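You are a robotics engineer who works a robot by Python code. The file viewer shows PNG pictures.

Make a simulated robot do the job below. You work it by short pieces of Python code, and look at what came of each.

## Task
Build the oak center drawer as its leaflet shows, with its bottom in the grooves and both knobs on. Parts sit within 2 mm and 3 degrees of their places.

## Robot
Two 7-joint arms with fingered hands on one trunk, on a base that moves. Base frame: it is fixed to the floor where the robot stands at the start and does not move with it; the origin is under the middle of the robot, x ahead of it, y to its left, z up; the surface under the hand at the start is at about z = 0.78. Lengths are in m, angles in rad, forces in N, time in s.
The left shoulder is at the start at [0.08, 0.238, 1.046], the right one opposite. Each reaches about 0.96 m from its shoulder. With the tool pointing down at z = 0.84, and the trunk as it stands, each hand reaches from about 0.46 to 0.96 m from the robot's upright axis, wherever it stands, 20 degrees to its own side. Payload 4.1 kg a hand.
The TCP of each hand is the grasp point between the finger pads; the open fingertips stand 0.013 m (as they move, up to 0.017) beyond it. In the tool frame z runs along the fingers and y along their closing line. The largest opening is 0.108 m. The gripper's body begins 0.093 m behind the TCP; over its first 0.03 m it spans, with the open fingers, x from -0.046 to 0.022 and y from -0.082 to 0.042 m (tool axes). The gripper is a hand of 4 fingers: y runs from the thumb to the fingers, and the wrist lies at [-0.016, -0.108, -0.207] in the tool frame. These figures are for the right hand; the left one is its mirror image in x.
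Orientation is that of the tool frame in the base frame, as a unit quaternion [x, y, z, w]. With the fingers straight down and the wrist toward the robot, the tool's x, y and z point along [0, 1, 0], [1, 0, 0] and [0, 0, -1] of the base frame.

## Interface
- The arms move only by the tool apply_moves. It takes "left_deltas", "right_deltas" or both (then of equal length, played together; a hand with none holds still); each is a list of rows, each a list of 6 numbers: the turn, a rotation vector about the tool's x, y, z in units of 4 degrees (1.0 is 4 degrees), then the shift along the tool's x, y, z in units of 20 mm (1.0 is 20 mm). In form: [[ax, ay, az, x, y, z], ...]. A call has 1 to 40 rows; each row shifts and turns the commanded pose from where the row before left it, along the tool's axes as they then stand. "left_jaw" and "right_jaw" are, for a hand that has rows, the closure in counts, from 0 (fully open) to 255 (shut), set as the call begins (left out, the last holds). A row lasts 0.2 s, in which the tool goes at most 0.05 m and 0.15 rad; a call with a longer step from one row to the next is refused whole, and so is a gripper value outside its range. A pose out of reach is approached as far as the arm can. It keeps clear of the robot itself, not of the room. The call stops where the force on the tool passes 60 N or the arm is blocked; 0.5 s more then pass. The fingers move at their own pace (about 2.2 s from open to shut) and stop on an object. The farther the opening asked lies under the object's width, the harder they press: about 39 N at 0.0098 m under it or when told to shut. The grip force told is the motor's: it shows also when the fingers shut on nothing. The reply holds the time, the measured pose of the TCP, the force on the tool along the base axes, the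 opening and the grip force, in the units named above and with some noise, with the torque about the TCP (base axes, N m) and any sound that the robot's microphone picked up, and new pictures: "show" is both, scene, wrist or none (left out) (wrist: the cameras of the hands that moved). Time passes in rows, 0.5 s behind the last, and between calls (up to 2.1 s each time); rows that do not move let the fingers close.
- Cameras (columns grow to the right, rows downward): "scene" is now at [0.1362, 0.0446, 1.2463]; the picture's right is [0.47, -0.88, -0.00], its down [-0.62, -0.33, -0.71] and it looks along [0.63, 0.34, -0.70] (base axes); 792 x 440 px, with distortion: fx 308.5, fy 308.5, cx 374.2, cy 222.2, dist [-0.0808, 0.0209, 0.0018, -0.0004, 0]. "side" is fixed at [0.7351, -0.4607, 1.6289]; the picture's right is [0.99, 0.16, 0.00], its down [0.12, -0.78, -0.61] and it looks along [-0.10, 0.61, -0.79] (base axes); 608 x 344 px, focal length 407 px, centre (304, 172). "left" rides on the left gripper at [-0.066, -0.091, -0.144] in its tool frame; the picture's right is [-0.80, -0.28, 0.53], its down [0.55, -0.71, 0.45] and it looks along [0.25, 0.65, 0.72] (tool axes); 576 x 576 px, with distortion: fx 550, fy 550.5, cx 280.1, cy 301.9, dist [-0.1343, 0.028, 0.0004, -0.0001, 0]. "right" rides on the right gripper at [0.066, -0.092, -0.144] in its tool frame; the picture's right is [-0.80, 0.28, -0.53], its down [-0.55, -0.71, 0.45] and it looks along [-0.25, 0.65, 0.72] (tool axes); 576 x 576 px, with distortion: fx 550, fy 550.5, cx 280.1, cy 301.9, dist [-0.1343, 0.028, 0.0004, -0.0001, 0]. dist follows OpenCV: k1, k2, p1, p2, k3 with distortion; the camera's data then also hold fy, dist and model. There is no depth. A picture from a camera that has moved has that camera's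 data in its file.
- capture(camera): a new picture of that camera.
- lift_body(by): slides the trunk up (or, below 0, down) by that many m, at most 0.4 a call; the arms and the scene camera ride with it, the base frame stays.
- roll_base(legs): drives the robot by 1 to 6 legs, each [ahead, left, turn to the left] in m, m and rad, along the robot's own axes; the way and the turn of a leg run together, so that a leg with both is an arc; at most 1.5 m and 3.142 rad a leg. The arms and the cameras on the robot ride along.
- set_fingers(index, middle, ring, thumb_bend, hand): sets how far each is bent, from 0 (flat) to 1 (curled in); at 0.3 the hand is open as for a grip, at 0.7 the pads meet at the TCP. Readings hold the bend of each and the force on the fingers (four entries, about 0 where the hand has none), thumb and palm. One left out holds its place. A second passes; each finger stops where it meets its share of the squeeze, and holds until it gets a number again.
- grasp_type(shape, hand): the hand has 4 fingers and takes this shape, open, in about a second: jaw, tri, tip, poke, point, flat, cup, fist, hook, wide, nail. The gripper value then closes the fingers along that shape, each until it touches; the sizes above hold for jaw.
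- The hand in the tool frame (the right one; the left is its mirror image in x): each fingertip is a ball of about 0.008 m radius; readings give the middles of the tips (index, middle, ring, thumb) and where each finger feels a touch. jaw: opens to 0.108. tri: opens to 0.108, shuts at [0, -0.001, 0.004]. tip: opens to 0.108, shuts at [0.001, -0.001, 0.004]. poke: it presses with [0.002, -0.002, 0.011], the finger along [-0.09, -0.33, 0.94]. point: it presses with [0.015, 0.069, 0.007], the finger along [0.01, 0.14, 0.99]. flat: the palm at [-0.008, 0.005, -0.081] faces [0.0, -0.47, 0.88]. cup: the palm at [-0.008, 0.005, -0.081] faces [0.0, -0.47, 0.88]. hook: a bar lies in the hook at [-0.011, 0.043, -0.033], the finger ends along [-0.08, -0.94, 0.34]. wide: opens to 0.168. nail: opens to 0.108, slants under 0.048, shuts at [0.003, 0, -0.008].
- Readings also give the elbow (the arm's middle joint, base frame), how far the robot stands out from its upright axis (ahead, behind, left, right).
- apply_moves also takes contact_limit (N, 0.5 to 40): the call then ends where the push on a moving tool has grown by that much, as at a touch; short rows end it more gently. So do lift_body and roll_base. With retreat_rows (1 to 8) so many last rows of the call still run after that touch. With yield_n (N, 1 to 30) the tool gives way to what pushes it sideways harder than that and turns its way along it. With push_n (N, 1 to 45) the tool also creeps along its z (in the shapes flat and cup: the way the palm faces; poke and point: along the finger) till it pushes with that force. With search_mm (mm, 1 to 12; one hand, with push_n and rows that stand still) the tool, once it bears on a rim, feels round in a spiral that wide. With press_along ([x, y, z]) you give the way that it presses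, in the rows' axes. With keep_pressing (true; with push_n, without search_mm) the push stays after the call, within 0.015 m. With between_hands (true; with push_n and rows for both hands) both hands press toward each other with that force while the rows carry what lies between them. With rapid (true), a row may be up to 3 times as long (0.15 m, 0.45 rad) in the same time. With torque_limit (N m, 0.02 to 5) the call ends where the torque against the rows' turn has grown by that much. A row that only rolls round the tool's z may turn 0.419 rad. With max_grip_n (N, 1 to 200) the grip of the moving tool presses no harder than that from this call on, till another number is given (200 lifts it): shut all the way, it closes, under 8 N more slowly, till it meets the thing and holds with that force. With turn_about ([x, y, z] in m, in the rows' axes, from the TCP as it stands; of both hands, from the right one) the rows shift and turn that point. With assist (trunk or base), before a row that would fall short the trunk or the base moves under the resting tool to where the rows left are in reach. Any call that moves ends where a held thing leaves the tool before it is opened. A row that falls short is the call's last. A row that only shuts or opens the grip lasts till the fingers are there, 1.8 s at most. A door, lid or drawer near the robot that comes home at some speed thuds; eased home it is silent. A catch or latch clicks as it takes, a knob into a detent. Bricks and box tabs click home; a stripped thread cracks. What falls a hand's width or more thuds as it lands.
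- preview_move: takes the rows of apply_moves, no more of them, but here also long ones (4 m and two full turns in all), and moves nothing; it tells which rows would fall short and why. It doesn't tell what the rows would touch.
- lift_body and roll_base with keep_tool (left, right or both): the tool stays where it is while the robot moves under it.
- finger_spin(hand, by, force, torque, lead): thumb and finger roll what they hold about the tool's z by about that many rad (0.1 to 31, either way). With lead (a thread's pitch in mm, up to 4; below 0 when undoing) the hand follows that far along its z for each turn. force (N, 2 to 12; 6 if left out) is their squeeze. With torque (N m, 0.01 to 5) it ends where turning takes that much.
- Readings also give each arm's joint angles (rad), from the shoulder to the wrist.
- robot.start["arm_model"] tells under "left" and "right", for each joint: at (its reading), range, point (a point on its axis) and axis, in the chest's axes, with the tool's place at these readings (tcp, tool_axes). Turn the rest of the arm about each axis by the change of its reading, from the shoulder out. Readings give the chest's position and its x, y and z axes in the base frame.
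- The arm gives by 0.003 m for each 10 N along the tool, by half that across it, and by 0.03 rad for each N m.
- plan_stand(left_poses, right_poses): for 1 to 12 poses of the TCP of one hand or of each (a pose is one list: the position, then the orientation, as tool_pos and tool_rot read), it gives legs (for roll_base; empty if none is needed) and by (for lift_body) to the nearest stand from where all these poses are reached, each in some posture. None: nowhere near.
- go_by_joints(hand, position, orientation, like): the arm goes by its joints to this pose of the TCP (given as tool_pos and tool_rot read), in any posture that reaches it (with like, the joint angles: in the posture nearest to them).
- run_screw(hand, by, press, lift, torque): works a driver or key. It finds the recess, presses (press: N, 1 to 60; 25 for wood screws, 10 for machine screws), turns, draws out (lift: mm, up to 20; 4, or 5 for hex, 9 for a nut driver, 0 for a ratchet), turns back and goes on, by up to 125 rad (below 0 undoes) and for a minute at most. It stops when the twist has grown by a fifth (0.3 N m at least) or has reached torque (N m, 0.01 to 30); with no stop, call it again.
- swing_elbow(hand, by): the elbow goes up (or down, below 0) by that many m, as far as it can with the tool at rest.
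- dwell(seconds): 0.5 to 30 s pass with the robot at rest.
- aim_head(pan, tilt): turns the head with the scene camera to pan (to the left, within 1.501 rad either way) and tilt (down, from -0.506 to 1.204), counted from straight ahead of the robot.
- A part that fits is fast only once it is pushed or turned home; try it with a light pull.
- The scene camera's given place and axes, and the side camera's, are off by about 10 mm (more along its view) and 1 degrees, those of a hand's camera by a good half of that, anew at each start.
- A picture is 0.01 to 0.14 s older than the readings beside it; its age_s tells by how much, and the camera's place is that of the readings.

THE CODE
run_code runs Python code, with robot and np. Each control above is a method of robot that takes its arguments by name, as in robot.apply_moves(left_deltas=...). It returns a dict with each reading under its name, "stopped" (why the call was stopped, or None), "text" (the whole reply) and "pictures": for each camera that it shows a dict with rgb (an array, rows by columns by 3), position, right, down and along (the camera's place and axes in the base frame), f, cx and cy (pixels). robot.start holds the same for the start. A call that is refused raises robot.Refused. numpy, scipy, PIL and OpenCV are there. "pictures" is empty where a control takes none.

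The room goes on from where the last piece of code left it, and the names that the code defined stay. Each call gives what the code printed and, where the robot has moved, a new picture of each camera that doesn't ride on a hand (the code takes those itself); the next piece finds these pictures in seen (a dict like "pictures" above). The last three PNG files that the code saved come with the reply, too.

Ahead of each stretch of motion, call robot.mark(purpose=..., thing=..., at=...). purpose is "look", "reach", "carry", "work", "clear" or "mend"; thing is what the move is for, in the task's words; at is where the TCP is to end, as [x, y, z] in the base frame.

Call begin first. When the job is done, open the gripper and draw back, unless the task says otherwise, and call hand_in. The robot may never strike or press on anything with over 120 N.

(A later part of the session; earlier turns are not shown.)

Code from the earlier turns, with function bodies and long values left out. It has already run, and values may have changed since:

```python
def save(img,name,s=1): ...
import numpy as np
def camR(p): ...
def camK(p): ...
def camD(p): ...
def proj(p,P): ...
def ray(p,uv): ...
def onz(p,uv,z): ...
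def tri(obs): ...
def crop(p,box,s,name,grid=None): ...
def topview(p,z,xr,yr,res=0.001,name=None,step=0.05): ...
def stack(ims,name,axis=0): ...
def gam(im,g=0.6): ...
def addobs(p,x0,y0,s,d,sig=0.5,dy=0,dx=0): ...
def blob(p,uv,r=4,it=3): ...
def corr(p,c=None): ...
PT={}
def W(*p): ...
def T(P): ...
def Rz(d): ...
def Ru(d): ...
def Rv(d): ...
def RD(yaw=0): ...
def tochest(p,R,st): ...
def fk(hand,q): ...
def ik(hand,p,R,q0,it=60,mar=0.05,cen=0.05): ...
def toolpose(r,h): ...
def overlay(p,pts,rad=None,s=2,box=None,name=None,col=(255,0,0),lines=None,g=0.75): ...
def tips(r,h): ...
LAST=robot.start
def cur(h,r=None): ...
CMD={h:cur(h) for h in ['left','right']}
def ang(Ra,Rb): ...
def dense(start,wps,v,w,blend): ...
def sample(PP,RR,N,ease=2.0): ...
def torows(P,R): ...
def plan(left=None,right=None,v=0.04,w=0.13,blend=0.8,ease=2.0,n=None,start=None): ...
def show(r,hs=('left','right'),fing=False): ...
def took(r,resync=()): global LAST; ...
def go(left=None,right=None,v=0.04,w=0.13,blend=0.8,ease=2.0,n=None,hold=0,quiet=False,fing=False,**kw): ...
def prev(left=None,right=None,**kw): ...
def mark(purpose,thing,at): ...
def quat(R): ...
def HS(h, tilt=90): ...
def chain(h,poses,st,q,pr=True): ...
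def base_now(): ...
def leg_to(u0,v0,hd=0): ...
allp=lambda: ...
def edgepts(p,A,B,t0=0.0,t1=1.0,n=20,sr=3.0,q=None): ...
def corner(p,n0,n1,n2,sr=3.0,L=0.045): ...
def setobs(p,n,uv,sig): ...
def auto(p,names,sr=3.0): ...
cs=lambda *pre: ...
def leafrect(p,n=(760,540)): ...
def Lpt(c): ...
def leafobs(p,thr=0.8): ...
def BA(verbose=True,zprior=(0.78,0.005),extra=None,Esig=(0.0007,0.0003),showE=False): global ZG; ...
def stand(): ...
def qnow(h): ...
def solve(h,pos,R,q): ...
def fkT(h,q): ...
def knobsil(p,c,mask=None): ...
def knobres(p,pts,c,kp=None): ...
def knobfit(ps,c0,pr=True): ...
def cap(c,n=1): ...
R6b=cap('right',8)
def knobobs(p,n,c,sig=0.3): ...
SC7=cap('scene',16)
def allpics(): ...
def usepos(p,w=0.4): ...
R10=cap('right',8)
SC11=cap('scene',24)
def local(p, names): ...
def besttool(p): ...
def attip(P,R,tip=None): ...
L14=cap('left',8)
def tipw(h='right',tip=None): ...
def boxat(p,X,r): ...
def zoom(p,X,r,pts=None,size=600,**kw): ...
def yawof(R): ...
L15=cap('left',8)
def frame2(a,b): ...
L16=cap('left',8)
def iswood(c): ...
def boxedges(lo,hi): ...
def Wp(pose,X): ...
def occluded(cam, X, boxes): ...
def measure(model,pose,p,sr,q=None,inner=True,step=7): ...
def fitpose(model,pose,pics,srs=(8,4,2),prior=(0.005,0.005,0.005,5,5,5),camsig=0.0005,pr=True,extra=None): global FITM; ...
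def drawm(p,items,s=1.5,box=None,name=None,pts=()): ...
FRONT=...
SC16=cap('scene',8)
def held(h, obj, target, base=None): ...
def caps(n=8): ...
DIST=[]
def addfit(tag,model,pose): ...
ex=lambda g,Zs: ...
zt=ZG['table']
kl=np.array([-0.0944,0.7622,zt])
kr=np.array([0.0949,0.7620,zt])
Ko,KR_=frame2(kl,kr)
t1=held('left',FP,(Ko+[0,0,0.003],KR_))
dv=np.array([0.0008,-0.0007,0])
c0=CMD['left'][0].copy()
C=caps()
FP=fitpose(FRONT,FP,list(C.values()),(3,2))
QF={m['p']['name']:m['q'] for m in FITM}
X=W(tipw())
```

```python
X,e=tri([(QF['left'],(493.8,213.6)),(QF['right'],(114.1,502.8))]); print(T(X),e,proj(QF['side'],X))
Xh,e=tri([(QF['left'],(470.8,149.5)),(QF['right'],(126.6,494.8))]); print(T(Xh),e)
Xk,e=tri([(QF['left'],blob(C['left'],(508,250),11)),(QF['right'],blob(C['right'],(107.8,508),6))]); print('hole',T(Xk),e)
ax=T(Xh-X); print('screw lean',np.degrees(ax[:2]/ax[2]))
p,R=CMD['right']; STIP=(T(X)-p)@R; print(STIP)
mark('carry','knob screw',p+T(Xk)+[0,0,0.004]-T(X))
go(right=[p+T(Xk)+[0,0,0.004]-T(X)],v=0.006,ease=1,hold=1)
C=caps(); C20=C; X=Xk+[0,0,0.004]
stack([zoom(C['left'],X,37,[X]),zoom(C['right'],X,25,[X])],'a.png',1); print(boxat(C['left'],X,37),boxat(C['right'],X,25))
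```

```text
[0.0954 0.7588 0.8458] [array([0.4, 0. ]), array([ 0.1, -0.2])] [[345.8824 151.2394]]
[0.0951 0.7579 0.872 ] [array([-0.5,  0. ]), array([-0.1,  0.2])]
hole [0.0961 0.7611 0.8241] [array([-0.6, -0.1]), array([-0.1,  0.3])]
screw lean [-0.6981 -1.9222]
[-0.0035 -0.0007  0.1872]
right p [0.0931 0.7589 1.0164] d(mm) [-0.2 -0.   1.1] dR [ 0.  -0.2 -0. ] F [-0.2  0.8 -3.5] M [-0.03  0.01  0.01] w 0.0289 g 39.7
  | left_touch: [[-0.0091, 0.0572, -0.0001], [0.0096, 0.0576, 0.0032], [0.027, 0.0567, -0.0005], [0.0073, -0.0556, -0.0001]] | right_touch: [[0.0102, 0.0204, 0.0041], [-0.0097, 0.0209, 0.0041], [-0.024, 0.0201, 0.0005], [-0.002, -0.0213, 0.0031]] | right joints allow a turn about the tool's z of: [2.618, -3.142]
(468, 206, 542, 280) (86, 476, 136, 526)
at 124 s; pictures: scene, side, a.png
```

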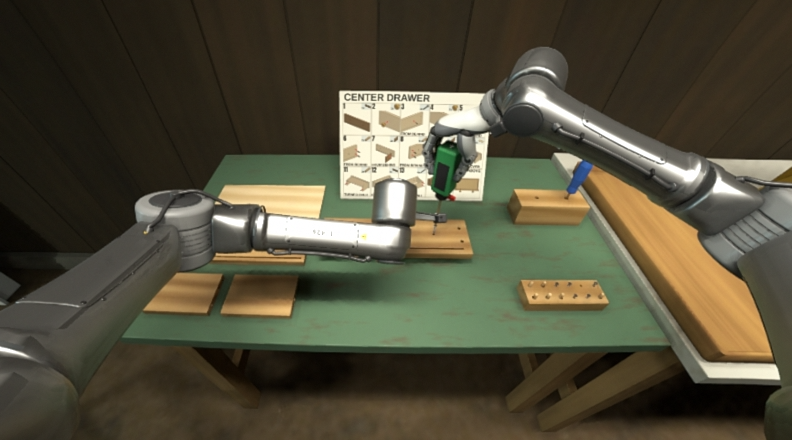

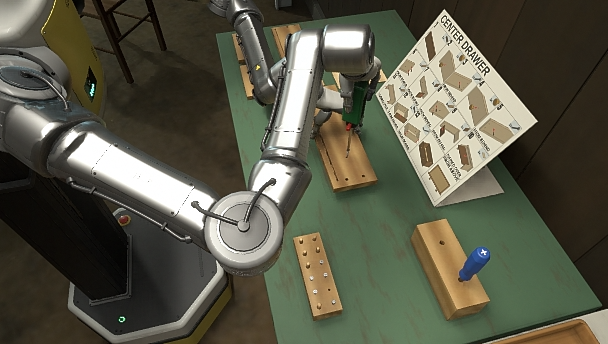

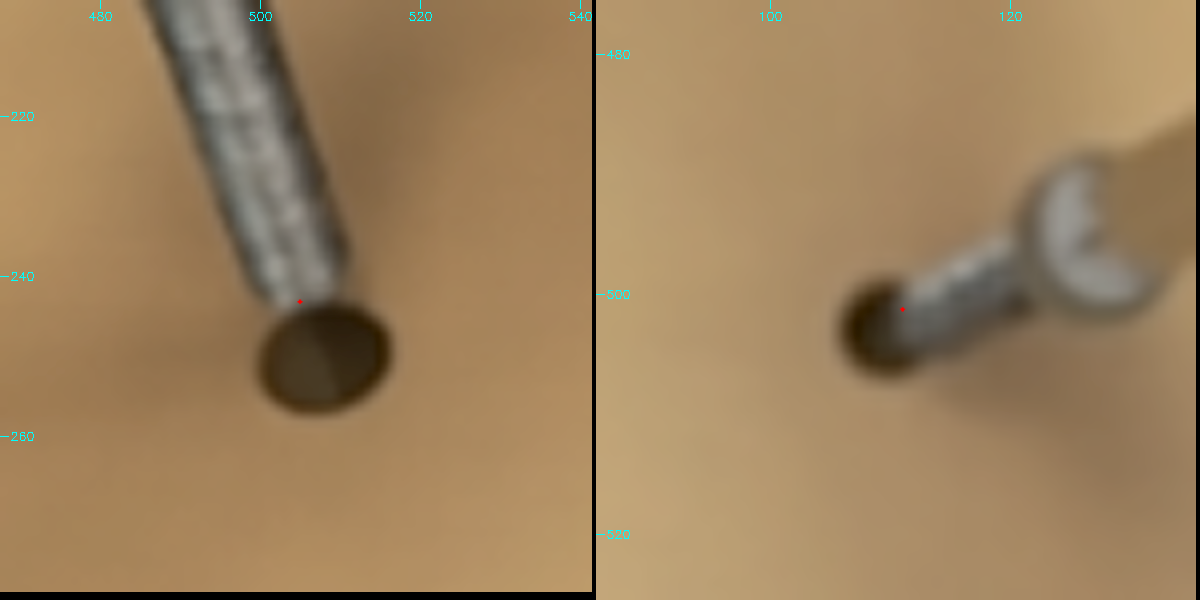

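```python
mark('work','knob screw',CMD['right'][0]-[0,0,0.029])
r=took(robot.run_screw(hand='right',by=110,press=12,lift=12),['right']); show(r,['left','right'],True)
print('yaw',yawof(cur('right')[1]))
C=caps(); C21=C; X=Xk
stack([zoom(C['left'],X,75,[X]),zoom(C['right'],X,50,[X])],'a.png',1)
FP=fitpose(FRONT,FP,list(C.values()),(5,3,2))
```

```text
STOPPED: the bit has found no recess
left p [0.0096 0.7562 0.8233] d(mm) [-0.5 -3.5  4.6] dR [ 0.1  0.1 -0.3] F [ 0.3 -0.3  7.5] M [ 0.01 -0.04 -0.02] w 0.1044 g 39.0
   ff [17.3, 10.5, 8.9, 0.1, 35.8, 0.0] tips [[-0.0081, 0.0621, 0.0032], [0.0102, 0.0605, 0.0042], [0.0262, 0.061, 0.001], [0.0066, -0.061, 0.0001]] bend [0.3, 0.3, 0.31, 0.39]
right p [0.099  0.762  0.9962] d(mm) [0. 0. 0.] dR [0. 0. 0.] F [-0.5 -0.7 -3.3] M [ 0.    0.05 -0.01] w 0.0289 g 39.2
   ff [20.6, 11.7, 5.3, 0.0, 36.6, 0.0] tips [[0.0111, 0.0241, 0.0036], [-0.0091, 0.0263, 0.004], [-0.0279, 0.0237, 0.0], [-0.0022, -0.0257, 0.0033]] bend [0.57, 0.57, 0.58, 0.55]
  | left_touch: [[-0.0085, 0.0563, 0.0003], [0.0099, 0.0558, 0.0035], [0.0277, 0.0558, 0.0011], [0.0077, -0.0563, 0.0021]] | right_touch: [[0.0102, 0.0202, 0.0042], [-0.0104, 0.0203, 0.0045], [-0.0246, 0.0202, -0.0002], [-0.0028, -0.0207, 0.0037]] | turned: 0.0
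yaw 49.843139828252816
fit [0.0016 0.7607 0.8248] rot [ 0.9   0.29 -0.11] sd [0.32 0.34 0.45] [0.15 0.09 0.07]
    left 37 edge mad 0.08 holes [[-0.0, -1.4], [5.0, 0.0]] cam [ 0.1 -0.   0.6]
    right 30 edge mad 0.24 holes [[1.4, -0.2]] cam [-1.2 -0.7 -0.3]
    scene 40 edge mad 0.16 holes [[-1.1, 2.3], [0.0, -0.0], [-0.1, -0.2]] cam [-0.   0.1  0.1]
    side 18 edge mad 0.20 holes [[-0.1, 1.4], [-0.1, 0.0], [0.1, 0.1]] cam [ 0.2 -0.  -0.1]
at 198 s; pictures: scene, side, a.png
```

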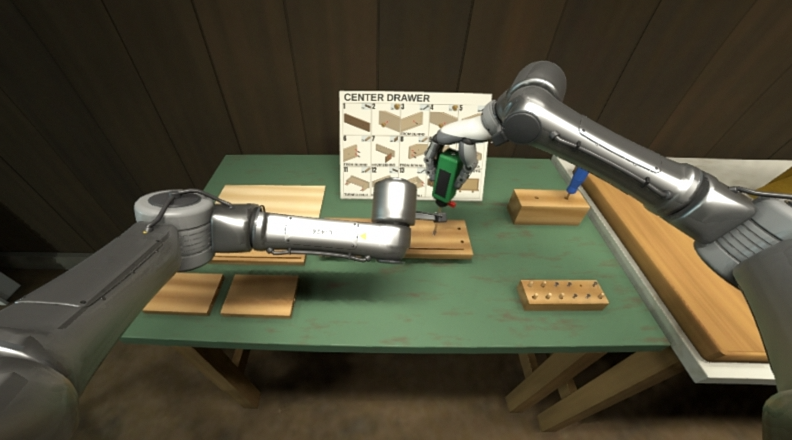

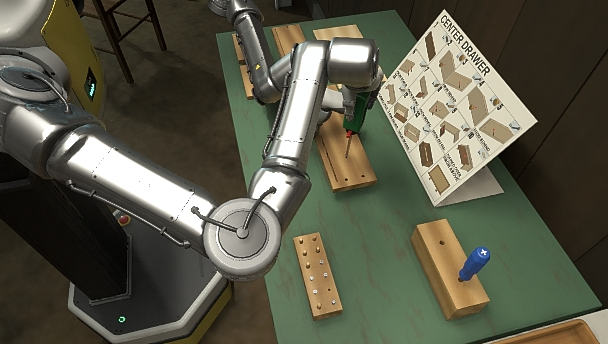

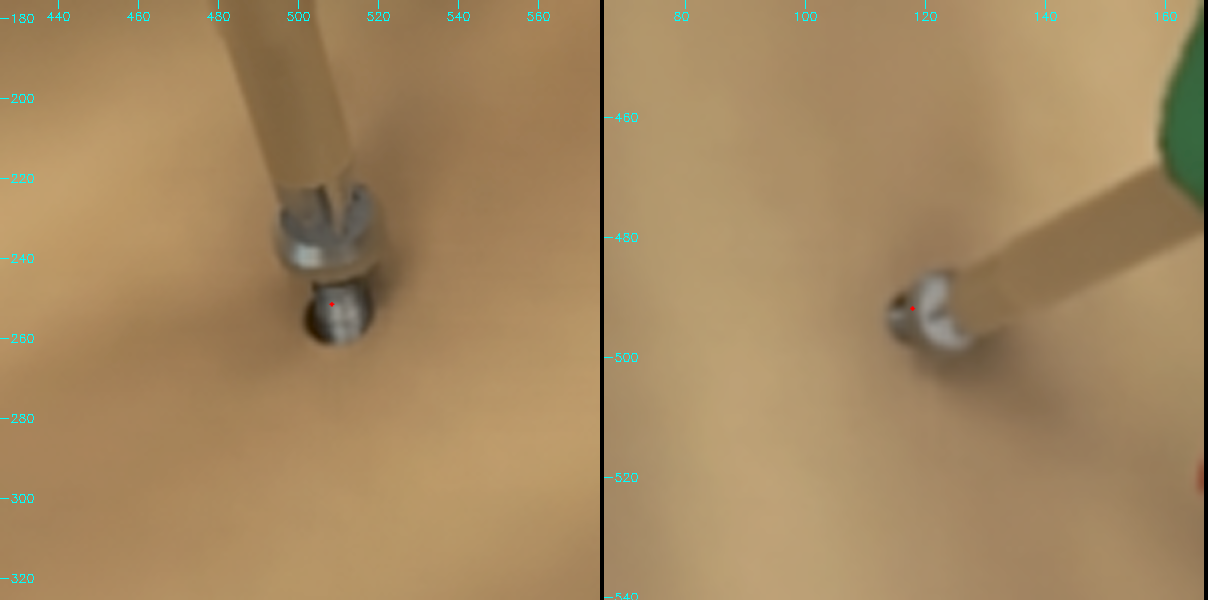

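```python
print(LAST['text'])
C=caps(24); C21=C
QF={m['p']['name']:m['q'] for m in FITM}
stack([zoom(C['left'],X+[0,0,0.005],35,[X],size=840),zoom(C['right'],X+[0,0,0.005],20,[X],size=840)],'a.png',1); print(boxat(C['left'],X+[0,0,0.005],35),boxat(C['right'],X+[0,0,0.005],20))
stack([gam(crop(C['scene'],(400,200,490,275),10,None,10)),gam(crop(C['side'],(310,125,390,200),10,None,10))],'b.png',1)
stack([drawm(C['left'],[(FRONT,FP)]),drawm(C['right'],[(FRONT,FP)])],'c.png',1);
```

```text
t: 198.2
left_tool_pos: [0.698, 0.291, 0.8233]
left_tool_rot: [0.551, 0.834, -0.007, 0.015]
left_ft_force: [-0.2, -0.4, 7.5]
left_ft_torque: [-0.03, -0.02, -0.02]
left_grip_width: 0.1044
left_grasp_force: 39.0
left_shape: wide
left_bend: [0.3, 0.3, 0.31, 0.39]
left_finger forces: [17.3, 10.5, 8.9, 0.1, 35.8, 0.0]
left_fingertips: [[-0.0081, 0.0621, 0.0032], [0.0102, 0.0605, 0.0042], [0.0262, 0.061, 0.001], [0.0066, -0.061, 0.0001]]
left_touch: [[-0.0085, 0.0563, 0.0003], [0.0099, 0.0558, 0.0035], [0.0277, 0.0558, 0.0011], [0.0077, -0.0563, 0.0021]]
left_joint angles: [1.152, 0.414, -1.436, 1.676, 0.513, -1.36, 1.649]
left_elbow: [0.3633, 0.5296, 1.0647]
right_tool_pos: [0.7388, 0.2113, 0.9962]
right_tool_rot: [0.146, 0.989, 0.003, -0.012]
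right_ft_force: [-0.9, 0.2, -3.3]
right_ft_torque: [0.05, 0.02, -0.01]
right_grip_width: 0.0289
right_grasp_force: 39.2
right_shape: jaw
right_bend: [0.57, 0.57, 0.58, 0.55]
right_finger forces: [20.6, 11.7, 5.3, 0.0, 36.6, 0.0]
right_fingertips: [[0.0111, 0.0241, 0.0036], [-0.0091, 0.0263, 0.004], [-0.0279, 0.0237, 0.0], [-0.0022, -0.0257, 0.0033]]
right_touch: [[0.0102, 0.0202, 0.0042], [-0.0104, 0.0203, 0.0045], [-0.0246, 0.0202, -0.0002], [-0.0028, -0.0207, 0.0037]]
right_joint angles: [1.018, 0.942, -0.808, 1.936, 1.288, -1.18, 0.244]
right_elbow: [0.6035, -0.2102, 1.1222]
trunk travel left (down, up): [-0.699, 0.241]
robot x, y, heading: [0.0745, 0.0831, 0.408]
stands out: [0.739, 0.289, 0.354, 0.562]
chest position: [0.0789, 0.0845, 1.1921]
chest axes: [[0.9181, 0.3964, -0.0044], [-0.3964, 0.9181, 0.0011], [0.0044, 0.0007, 1.0]]
head pan, tilt: [0.002, 0.801]
turned: 0.0
stopped: the bit has found no recess
(470, 207, 540, 277) (100, 470, 140, 510)
at 198 s; pictures: a.png, b.png, c.png
```

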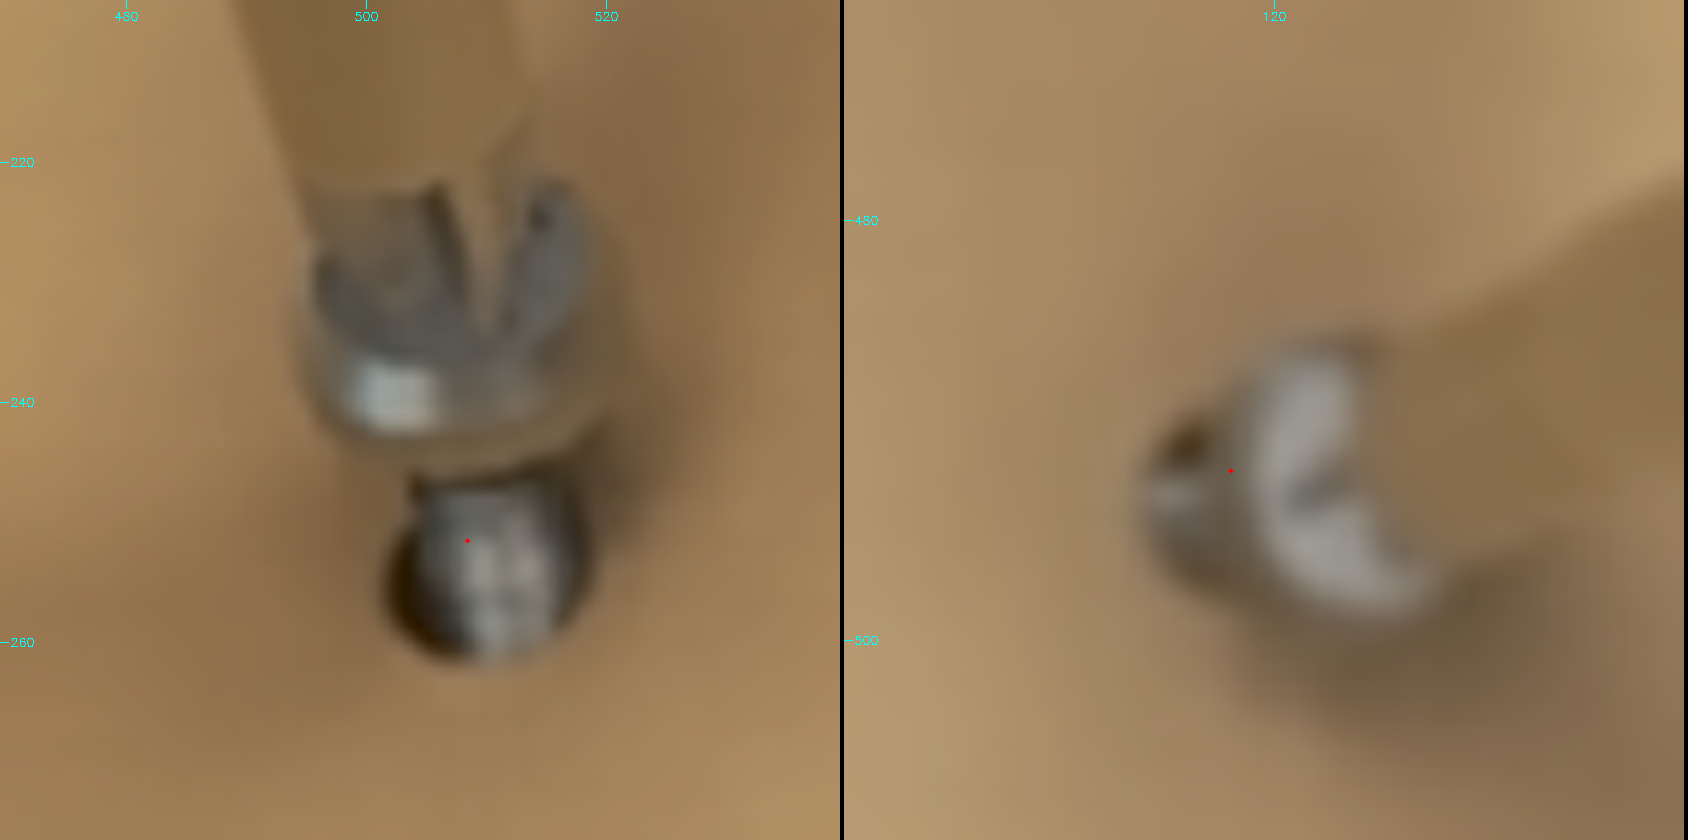

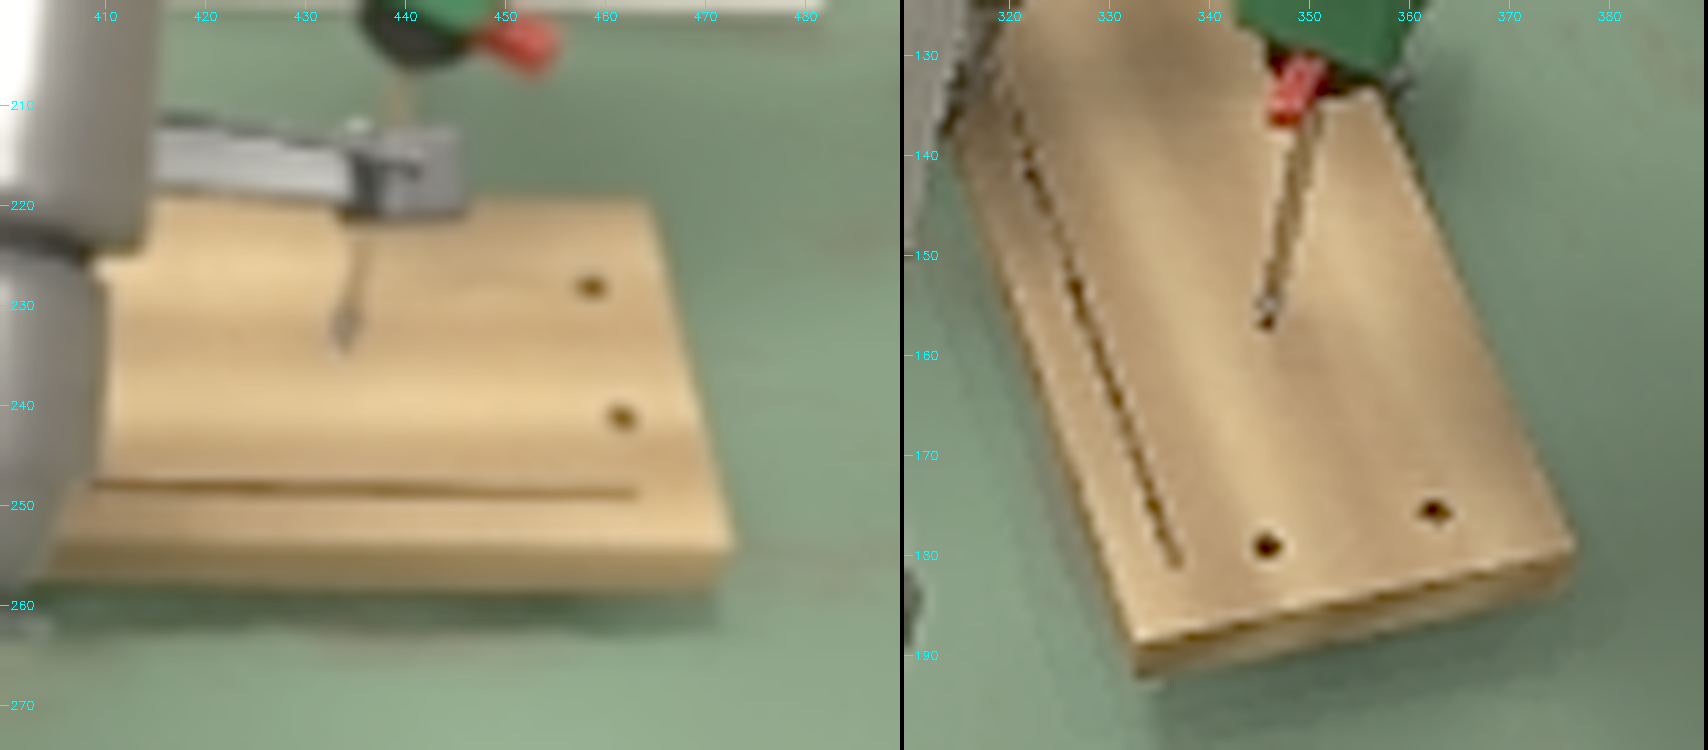

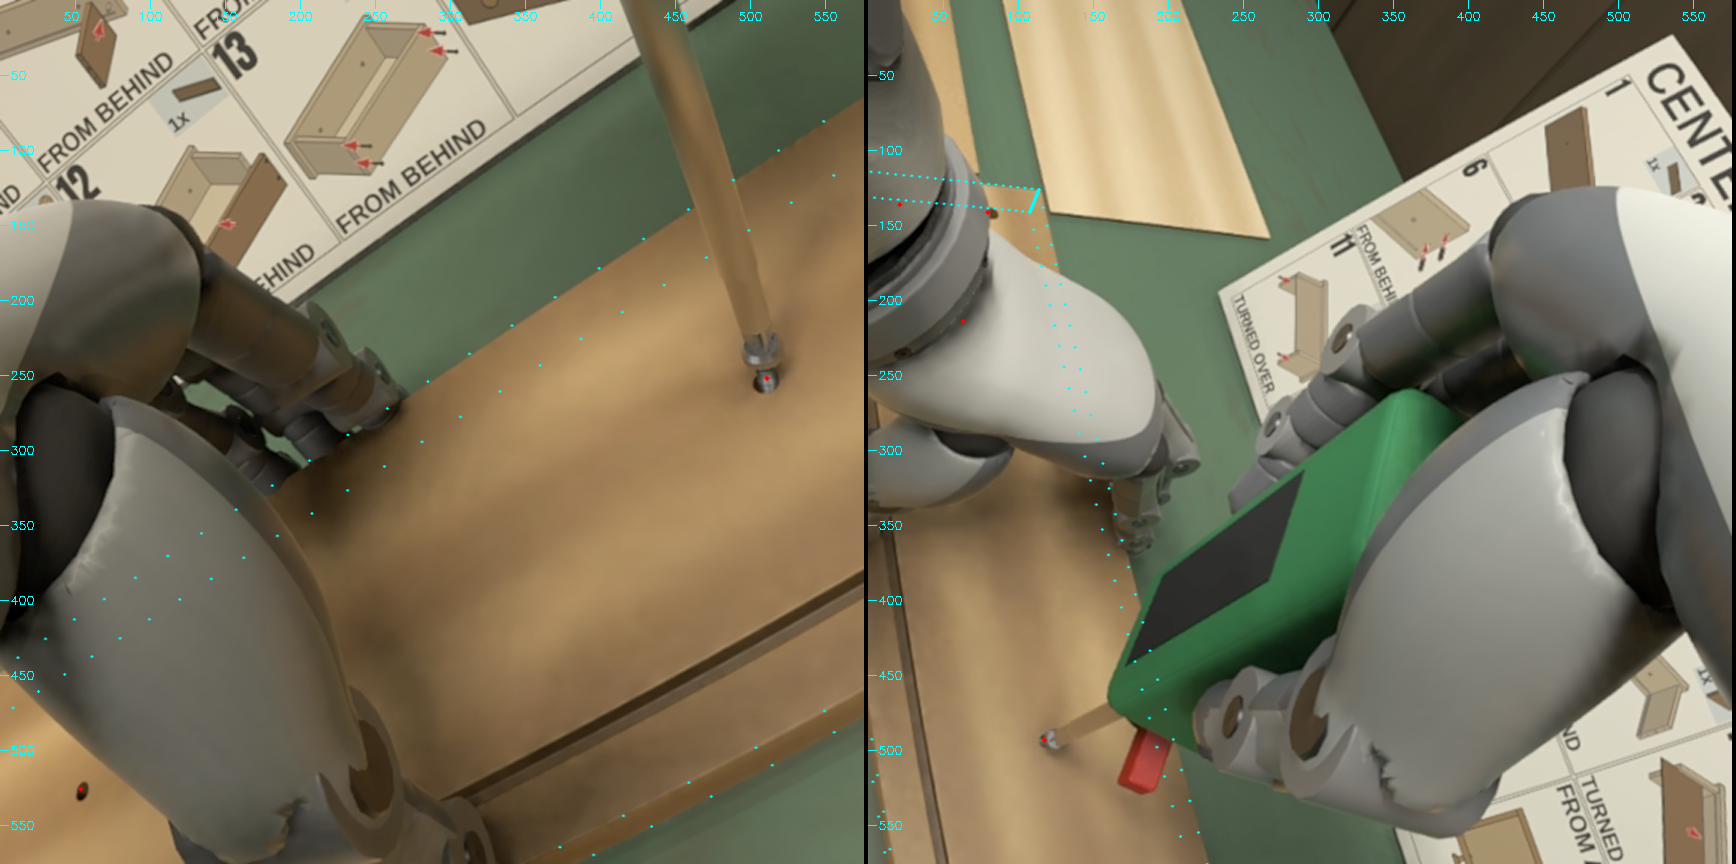

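```python
FRONTb=dict(boxes=FRONT['boxes'],holes={k:v for k,v in FRONT['holes'].items() if k!='KR'})
FP=fitpose(FRONTb,FP,[C[c] for c in C],(3,2)); QF={m['p']['name']:m['q'] for m in FITM}
for n in ('KL','KR'): print(n,T(Wp(FP,FRONT['holes'][n][0])))
Xh,e=tri([(QF['left'],(506.5,230.5)),(QF['right'],(124.5,492.0))]); print('head',T(Xh),e)
Xk,e=tri([(QF['left'],(510.3,254.2)),(QF['right'],(116.8,493.5))]); print('hole',T(Xk),e)
p,R=CMD['right']; HEAD=(T(Xh)-p)@R; print(HEAD,R[:,2])
dv=T(Xk-Xh); dv[2]=0; print(dv)
mark('mend','knob screw',p+dv-[0,0,0.004])
go(right=[p+dv],n=1,ease=0,quiet=True)
for i in range(4):
    r=go(right=[CMD['right'][0]-[0,0,0.0015]],n=1,ease=0,hold=2,quiet=True); print(cur('right')[0],T(r['right_mean force']).round(1),T(r['left_mean force']).round(1),r['stopped'])
    if r['right_mean force'][2]>0.5: break
C=caps(); 
stack([zoom(C['left'],Xk+[0,0,0.005],35,[Xk],size=840),zoom(C['right'],Xk+[0,0,0.005],20,[Xk],size=840)],'a.png',1); print(boxat(C['left'],Xk+[0,0,0.005],35),boxat(C['right'],Xk+[0,0,0.005],20))
```

```text
fit [0.0011 0.7609 0.8242] rot [ 0.89  0.09 -0.21] sd [0.39 0.4  0.46] [0.22 0.12 0.09]
    left 37 edge mad 0.04 holes [[-0.0, -1.2]] cam [0.3 0.2 0.3]
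    right 29 edge mad 0.14 holes  cam [-0.1 -0.7 -0.3]
    scene 40 edge mad 0.17 holes [[-0.1, -0.0], [-0.3, -0.2]] cam [-0.2  0.1  0. ]
    side 17 edge mad 0.12 holes [[-0.1, -0.0], [-0.0, 0.0]] cam [ 0.  0. -0.]
KL [-0.0939  0.7613  0.8244]
KR [0.0961 0.7606 0.8241]
head [0.098  0.7608 0.8345] [array([0.8, 0.1]), array([ 0.2, -0.4])]
hole [0.0966 0.7596 0.8247] [array([1.4, 0.3]), array([ 0.4, -0.6])]
[-0.0024 -0.0004  0.1617] [-0.0177 -0.0173 -0.9997]
[-0.0014 -0.0012  0.    ]
[0.0967 0.7606 0.9945] [ 0.  -0.1 -3.4] [0.2 0.  6.7] None
[0.0967 0.7606 0.9942] [-0.4 -0.2 -1.6] [ 0.2 -0.4  6.5] None
[0.0966 0.7604 0.994 ] [ 0.1 -0.3  1.5] [0.1 0.1 6.5] None
(475, 208, 545, 278) (103, 473, 143, 513)
at 202 s; pictures: scene, side, a.png
```

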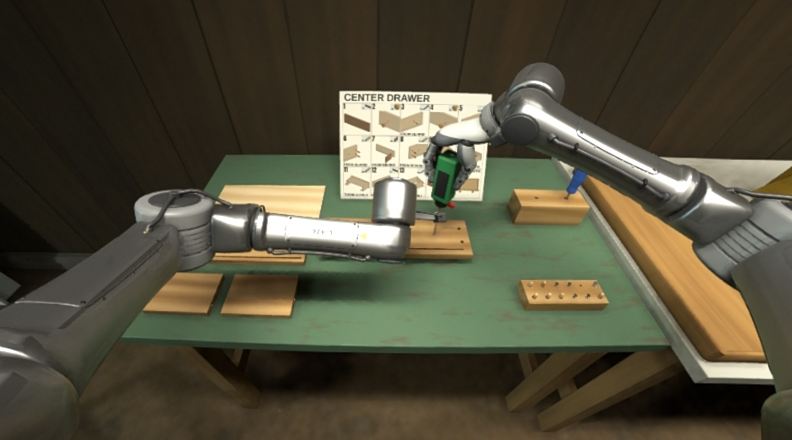

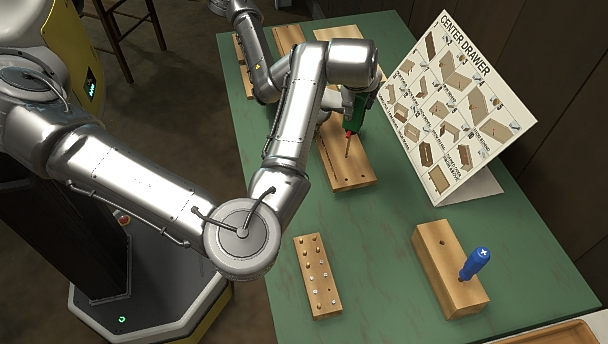

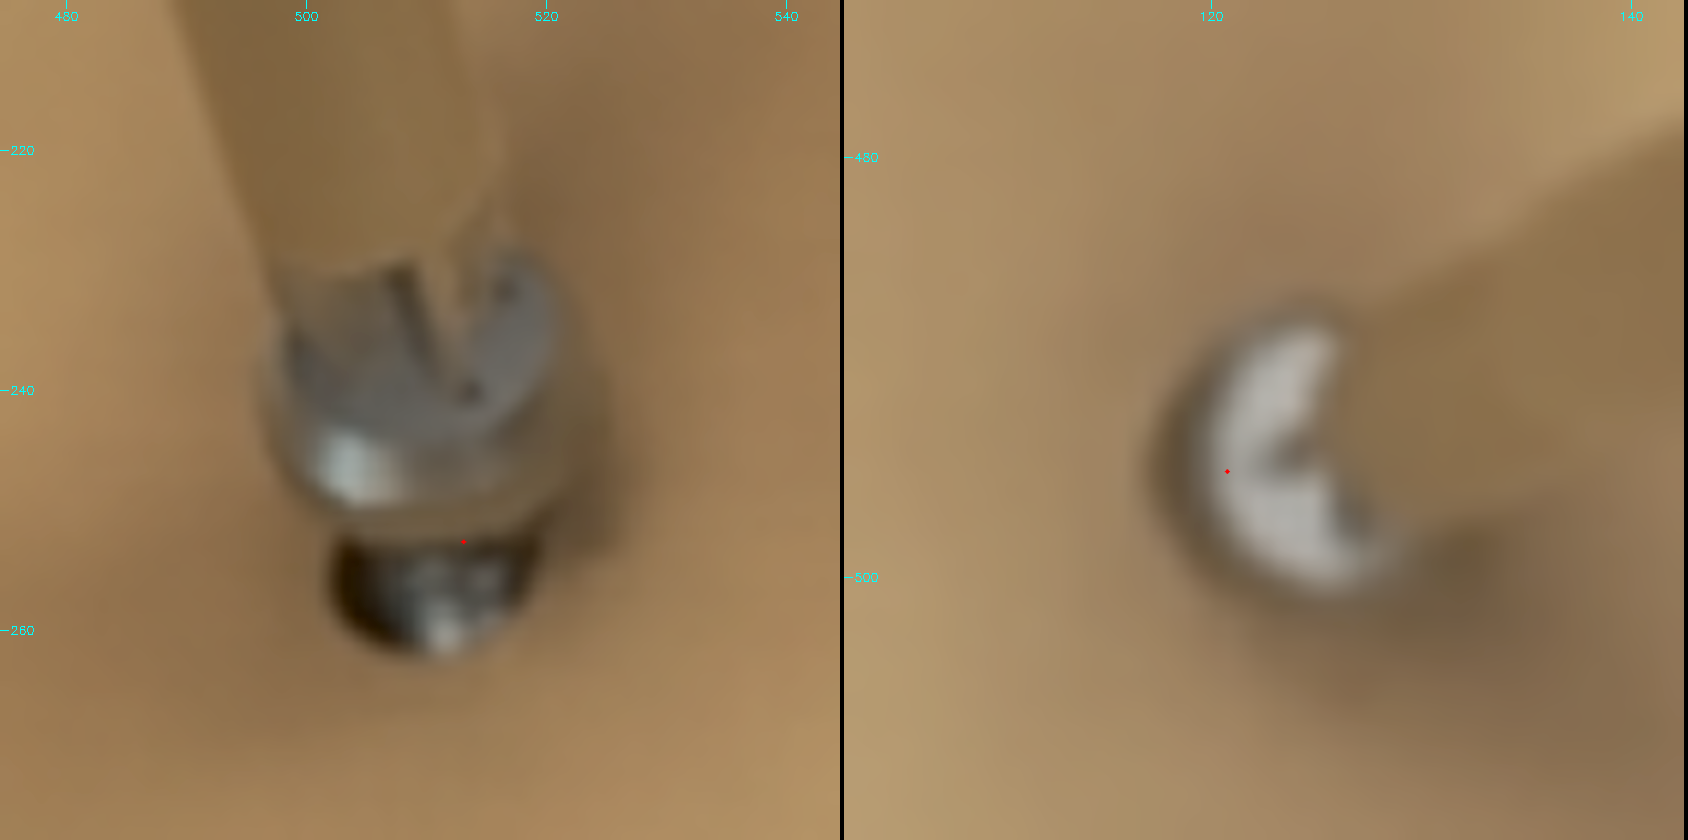

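```python
mark('work','knob screw',CMD['right'][0]-[0,0,0.005])
r=go(right=[CMD['right'][0]-[0,0,0.005]],n=3,ease=0,hold=4)
C=caps(); 
stack([zoom(C['left'],Xk+[0,0,0.005],35,[Xk],size=840),zoom(C['right'],Xk+[0,0,0.005],20,[Xk],size=840)],'a.png',1);
```

```text
right p [0.0965 0.7606 0.993 ] d(mm) [-1.1 -0.2  6.3] dR [ 0.1 -0.2  0.2] F [-0.1 -0.3 11.1] M [-0.01 -0.02  0.04] w 0.0291 g 38.3
  | left_mean force: [1.59, 0.53, 5.86] | left_touch: [[-0.0094, 0.0564, 0.0009], [0.0087, 0.0566, 0.0038], [0.0271, 0.0561, 0.0017], [0.0076, -0.0554, 0.0021]] | right_mean force: [0.0, -0.18, 11.65] | right_touch: [[0.0097, 0.0199, 0.0038], [-0.0104, 0.0216, 0.0032], [-0.0243, 0.0195, 0.0003], [-0.0021, -0.021, 0.0027]] | right joints allow a turn about the tool's z of: [2.618, -3.142]
at 211 s; pictures: scene, side, a.png
```

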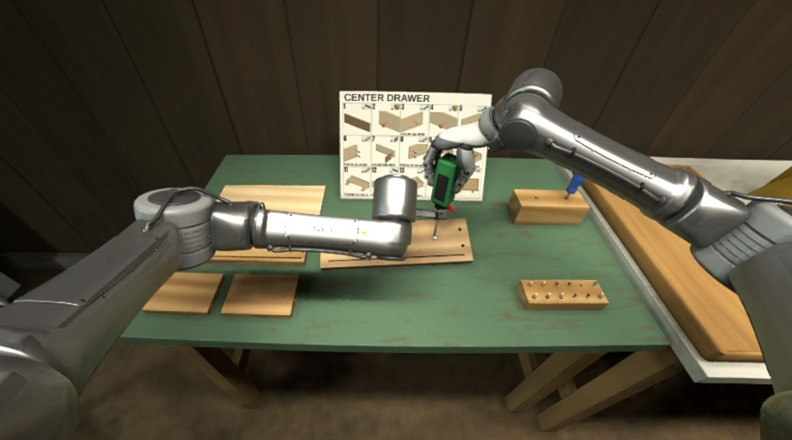

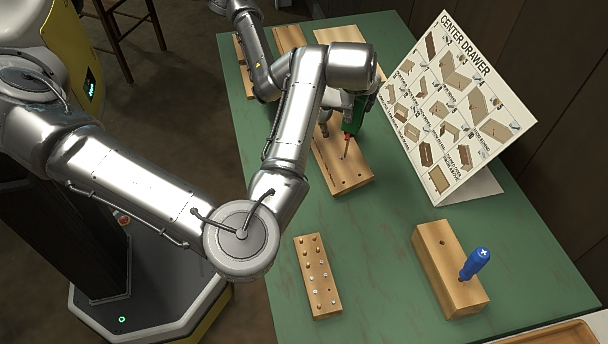

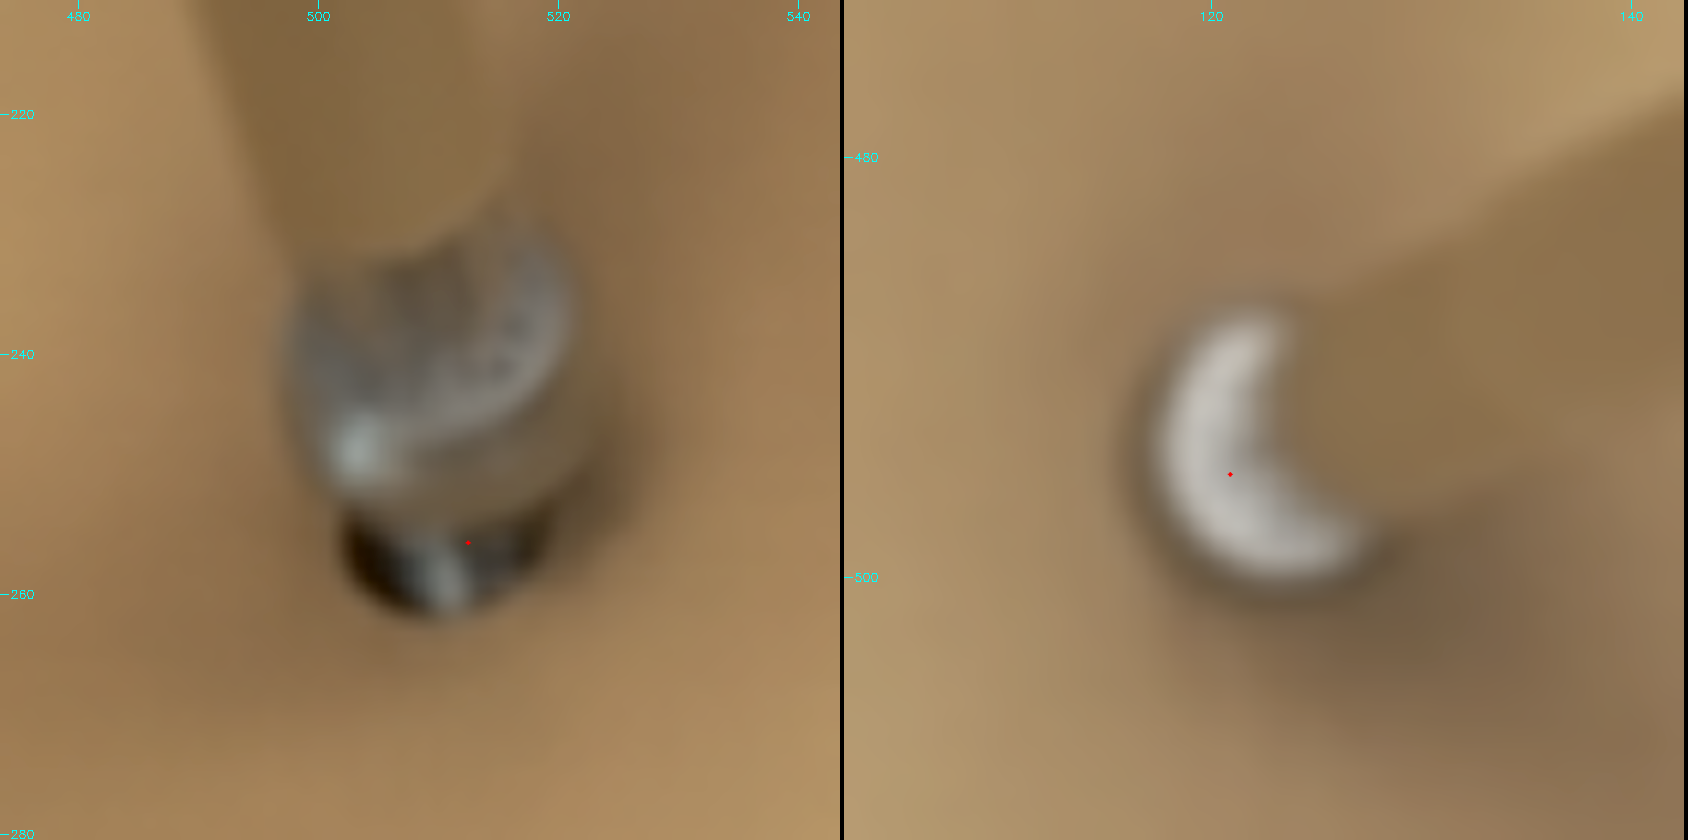

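```python
mark('mend','knob screw',CMD['right'][0]+[0,0,0.009])
r=go(right=[CMD['right'][0]+[0,0,0.009]],n=2,ease=0,hold=2); show(r,['left'],True); print(r['t'])
C=caps(); C22=C
stack([drawm(C['left'],[(FRONT,FP)]),drawm(C['right'],[(FRONT,FP)])],'a.png',1);
stack([drawm(C['scene'],[(FRONT,FP)],5,(300,190,490,290)),drawm(C['side'],[(FRONT,FP)],5,(280,70,400,210))],'b.png',1);
```

```text
right p [0.0961 0.7611 0.995 ] d(mm) [-1.5  0.3 -0.7] dR [-0.2 -0.1  0.1] F [-0.2 -0.5 -3. ] M [-0.    0.04 -0.02] w 0.0291 g 39.3
  | left_mean force: [8.88, 1.4, 20.94] | left_touch: [[-0.0109, 0.0319, 0.0004], [0.0089, 0.0308, -0.0005], [0.028, 0.0297, -0.0022], [0.0076, -0.025, 0.0096]] | right_mean force: [-0.1, 0.26, -2.98] | right_touch: [[0.0097, 0.0206, 0.0043], [-0.0104, 0.0207, 0.0037], [-0.0247, 0.0196, -0.0003], [-0.0021, -0.0211, 0.0033]] | right joints allow a turn about the tool's z of: [2.618, -3.142]
left p [0.0098 0.7594 0.8313] d(mm) [-0.4 -0.4 12.6] dR [-1.7  0.2  0.4] F [ 2.7  8.1 21.9] M [-1.32  0.14  0.41] w 0.04 g 38.9
   ff [23.6, 10.2, 4.5, 0.1, 45.9, 0.0] tips [[-0.0092, 0.0334, 0.0044], [0.0102, 0.0333, 0.0037], [0.0281, 0.035, -0.0001], [0.0011, -0.0235, 0.0016]] bend [0.5, 0.52, 0.5, 0.55]
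  | left_mean force: [8.88, 1.4, 20.94] | left_touch: [[-0.0109, 0.0319, 0.0004], [0.0089, 0.0308, -0.0005], [0.028, 0.0297, -0.0022], [0.0076, -0.025, 0.0096]] | right_mean force: [-0.1, 0.26, -2.98] | right_touch: [[0.0097, 0.0206, 0.0043], [-0.0104, 0.0207, 0.0037], [-0.0247, 0.0196, -0.0003], [-0.0021, -0.0211, 0.0033]] | right joints allow a turn about the tool's z of: [2.618, -3.142]
213.3
at 213 s; pictures: scene, side, a.png, b.png
```

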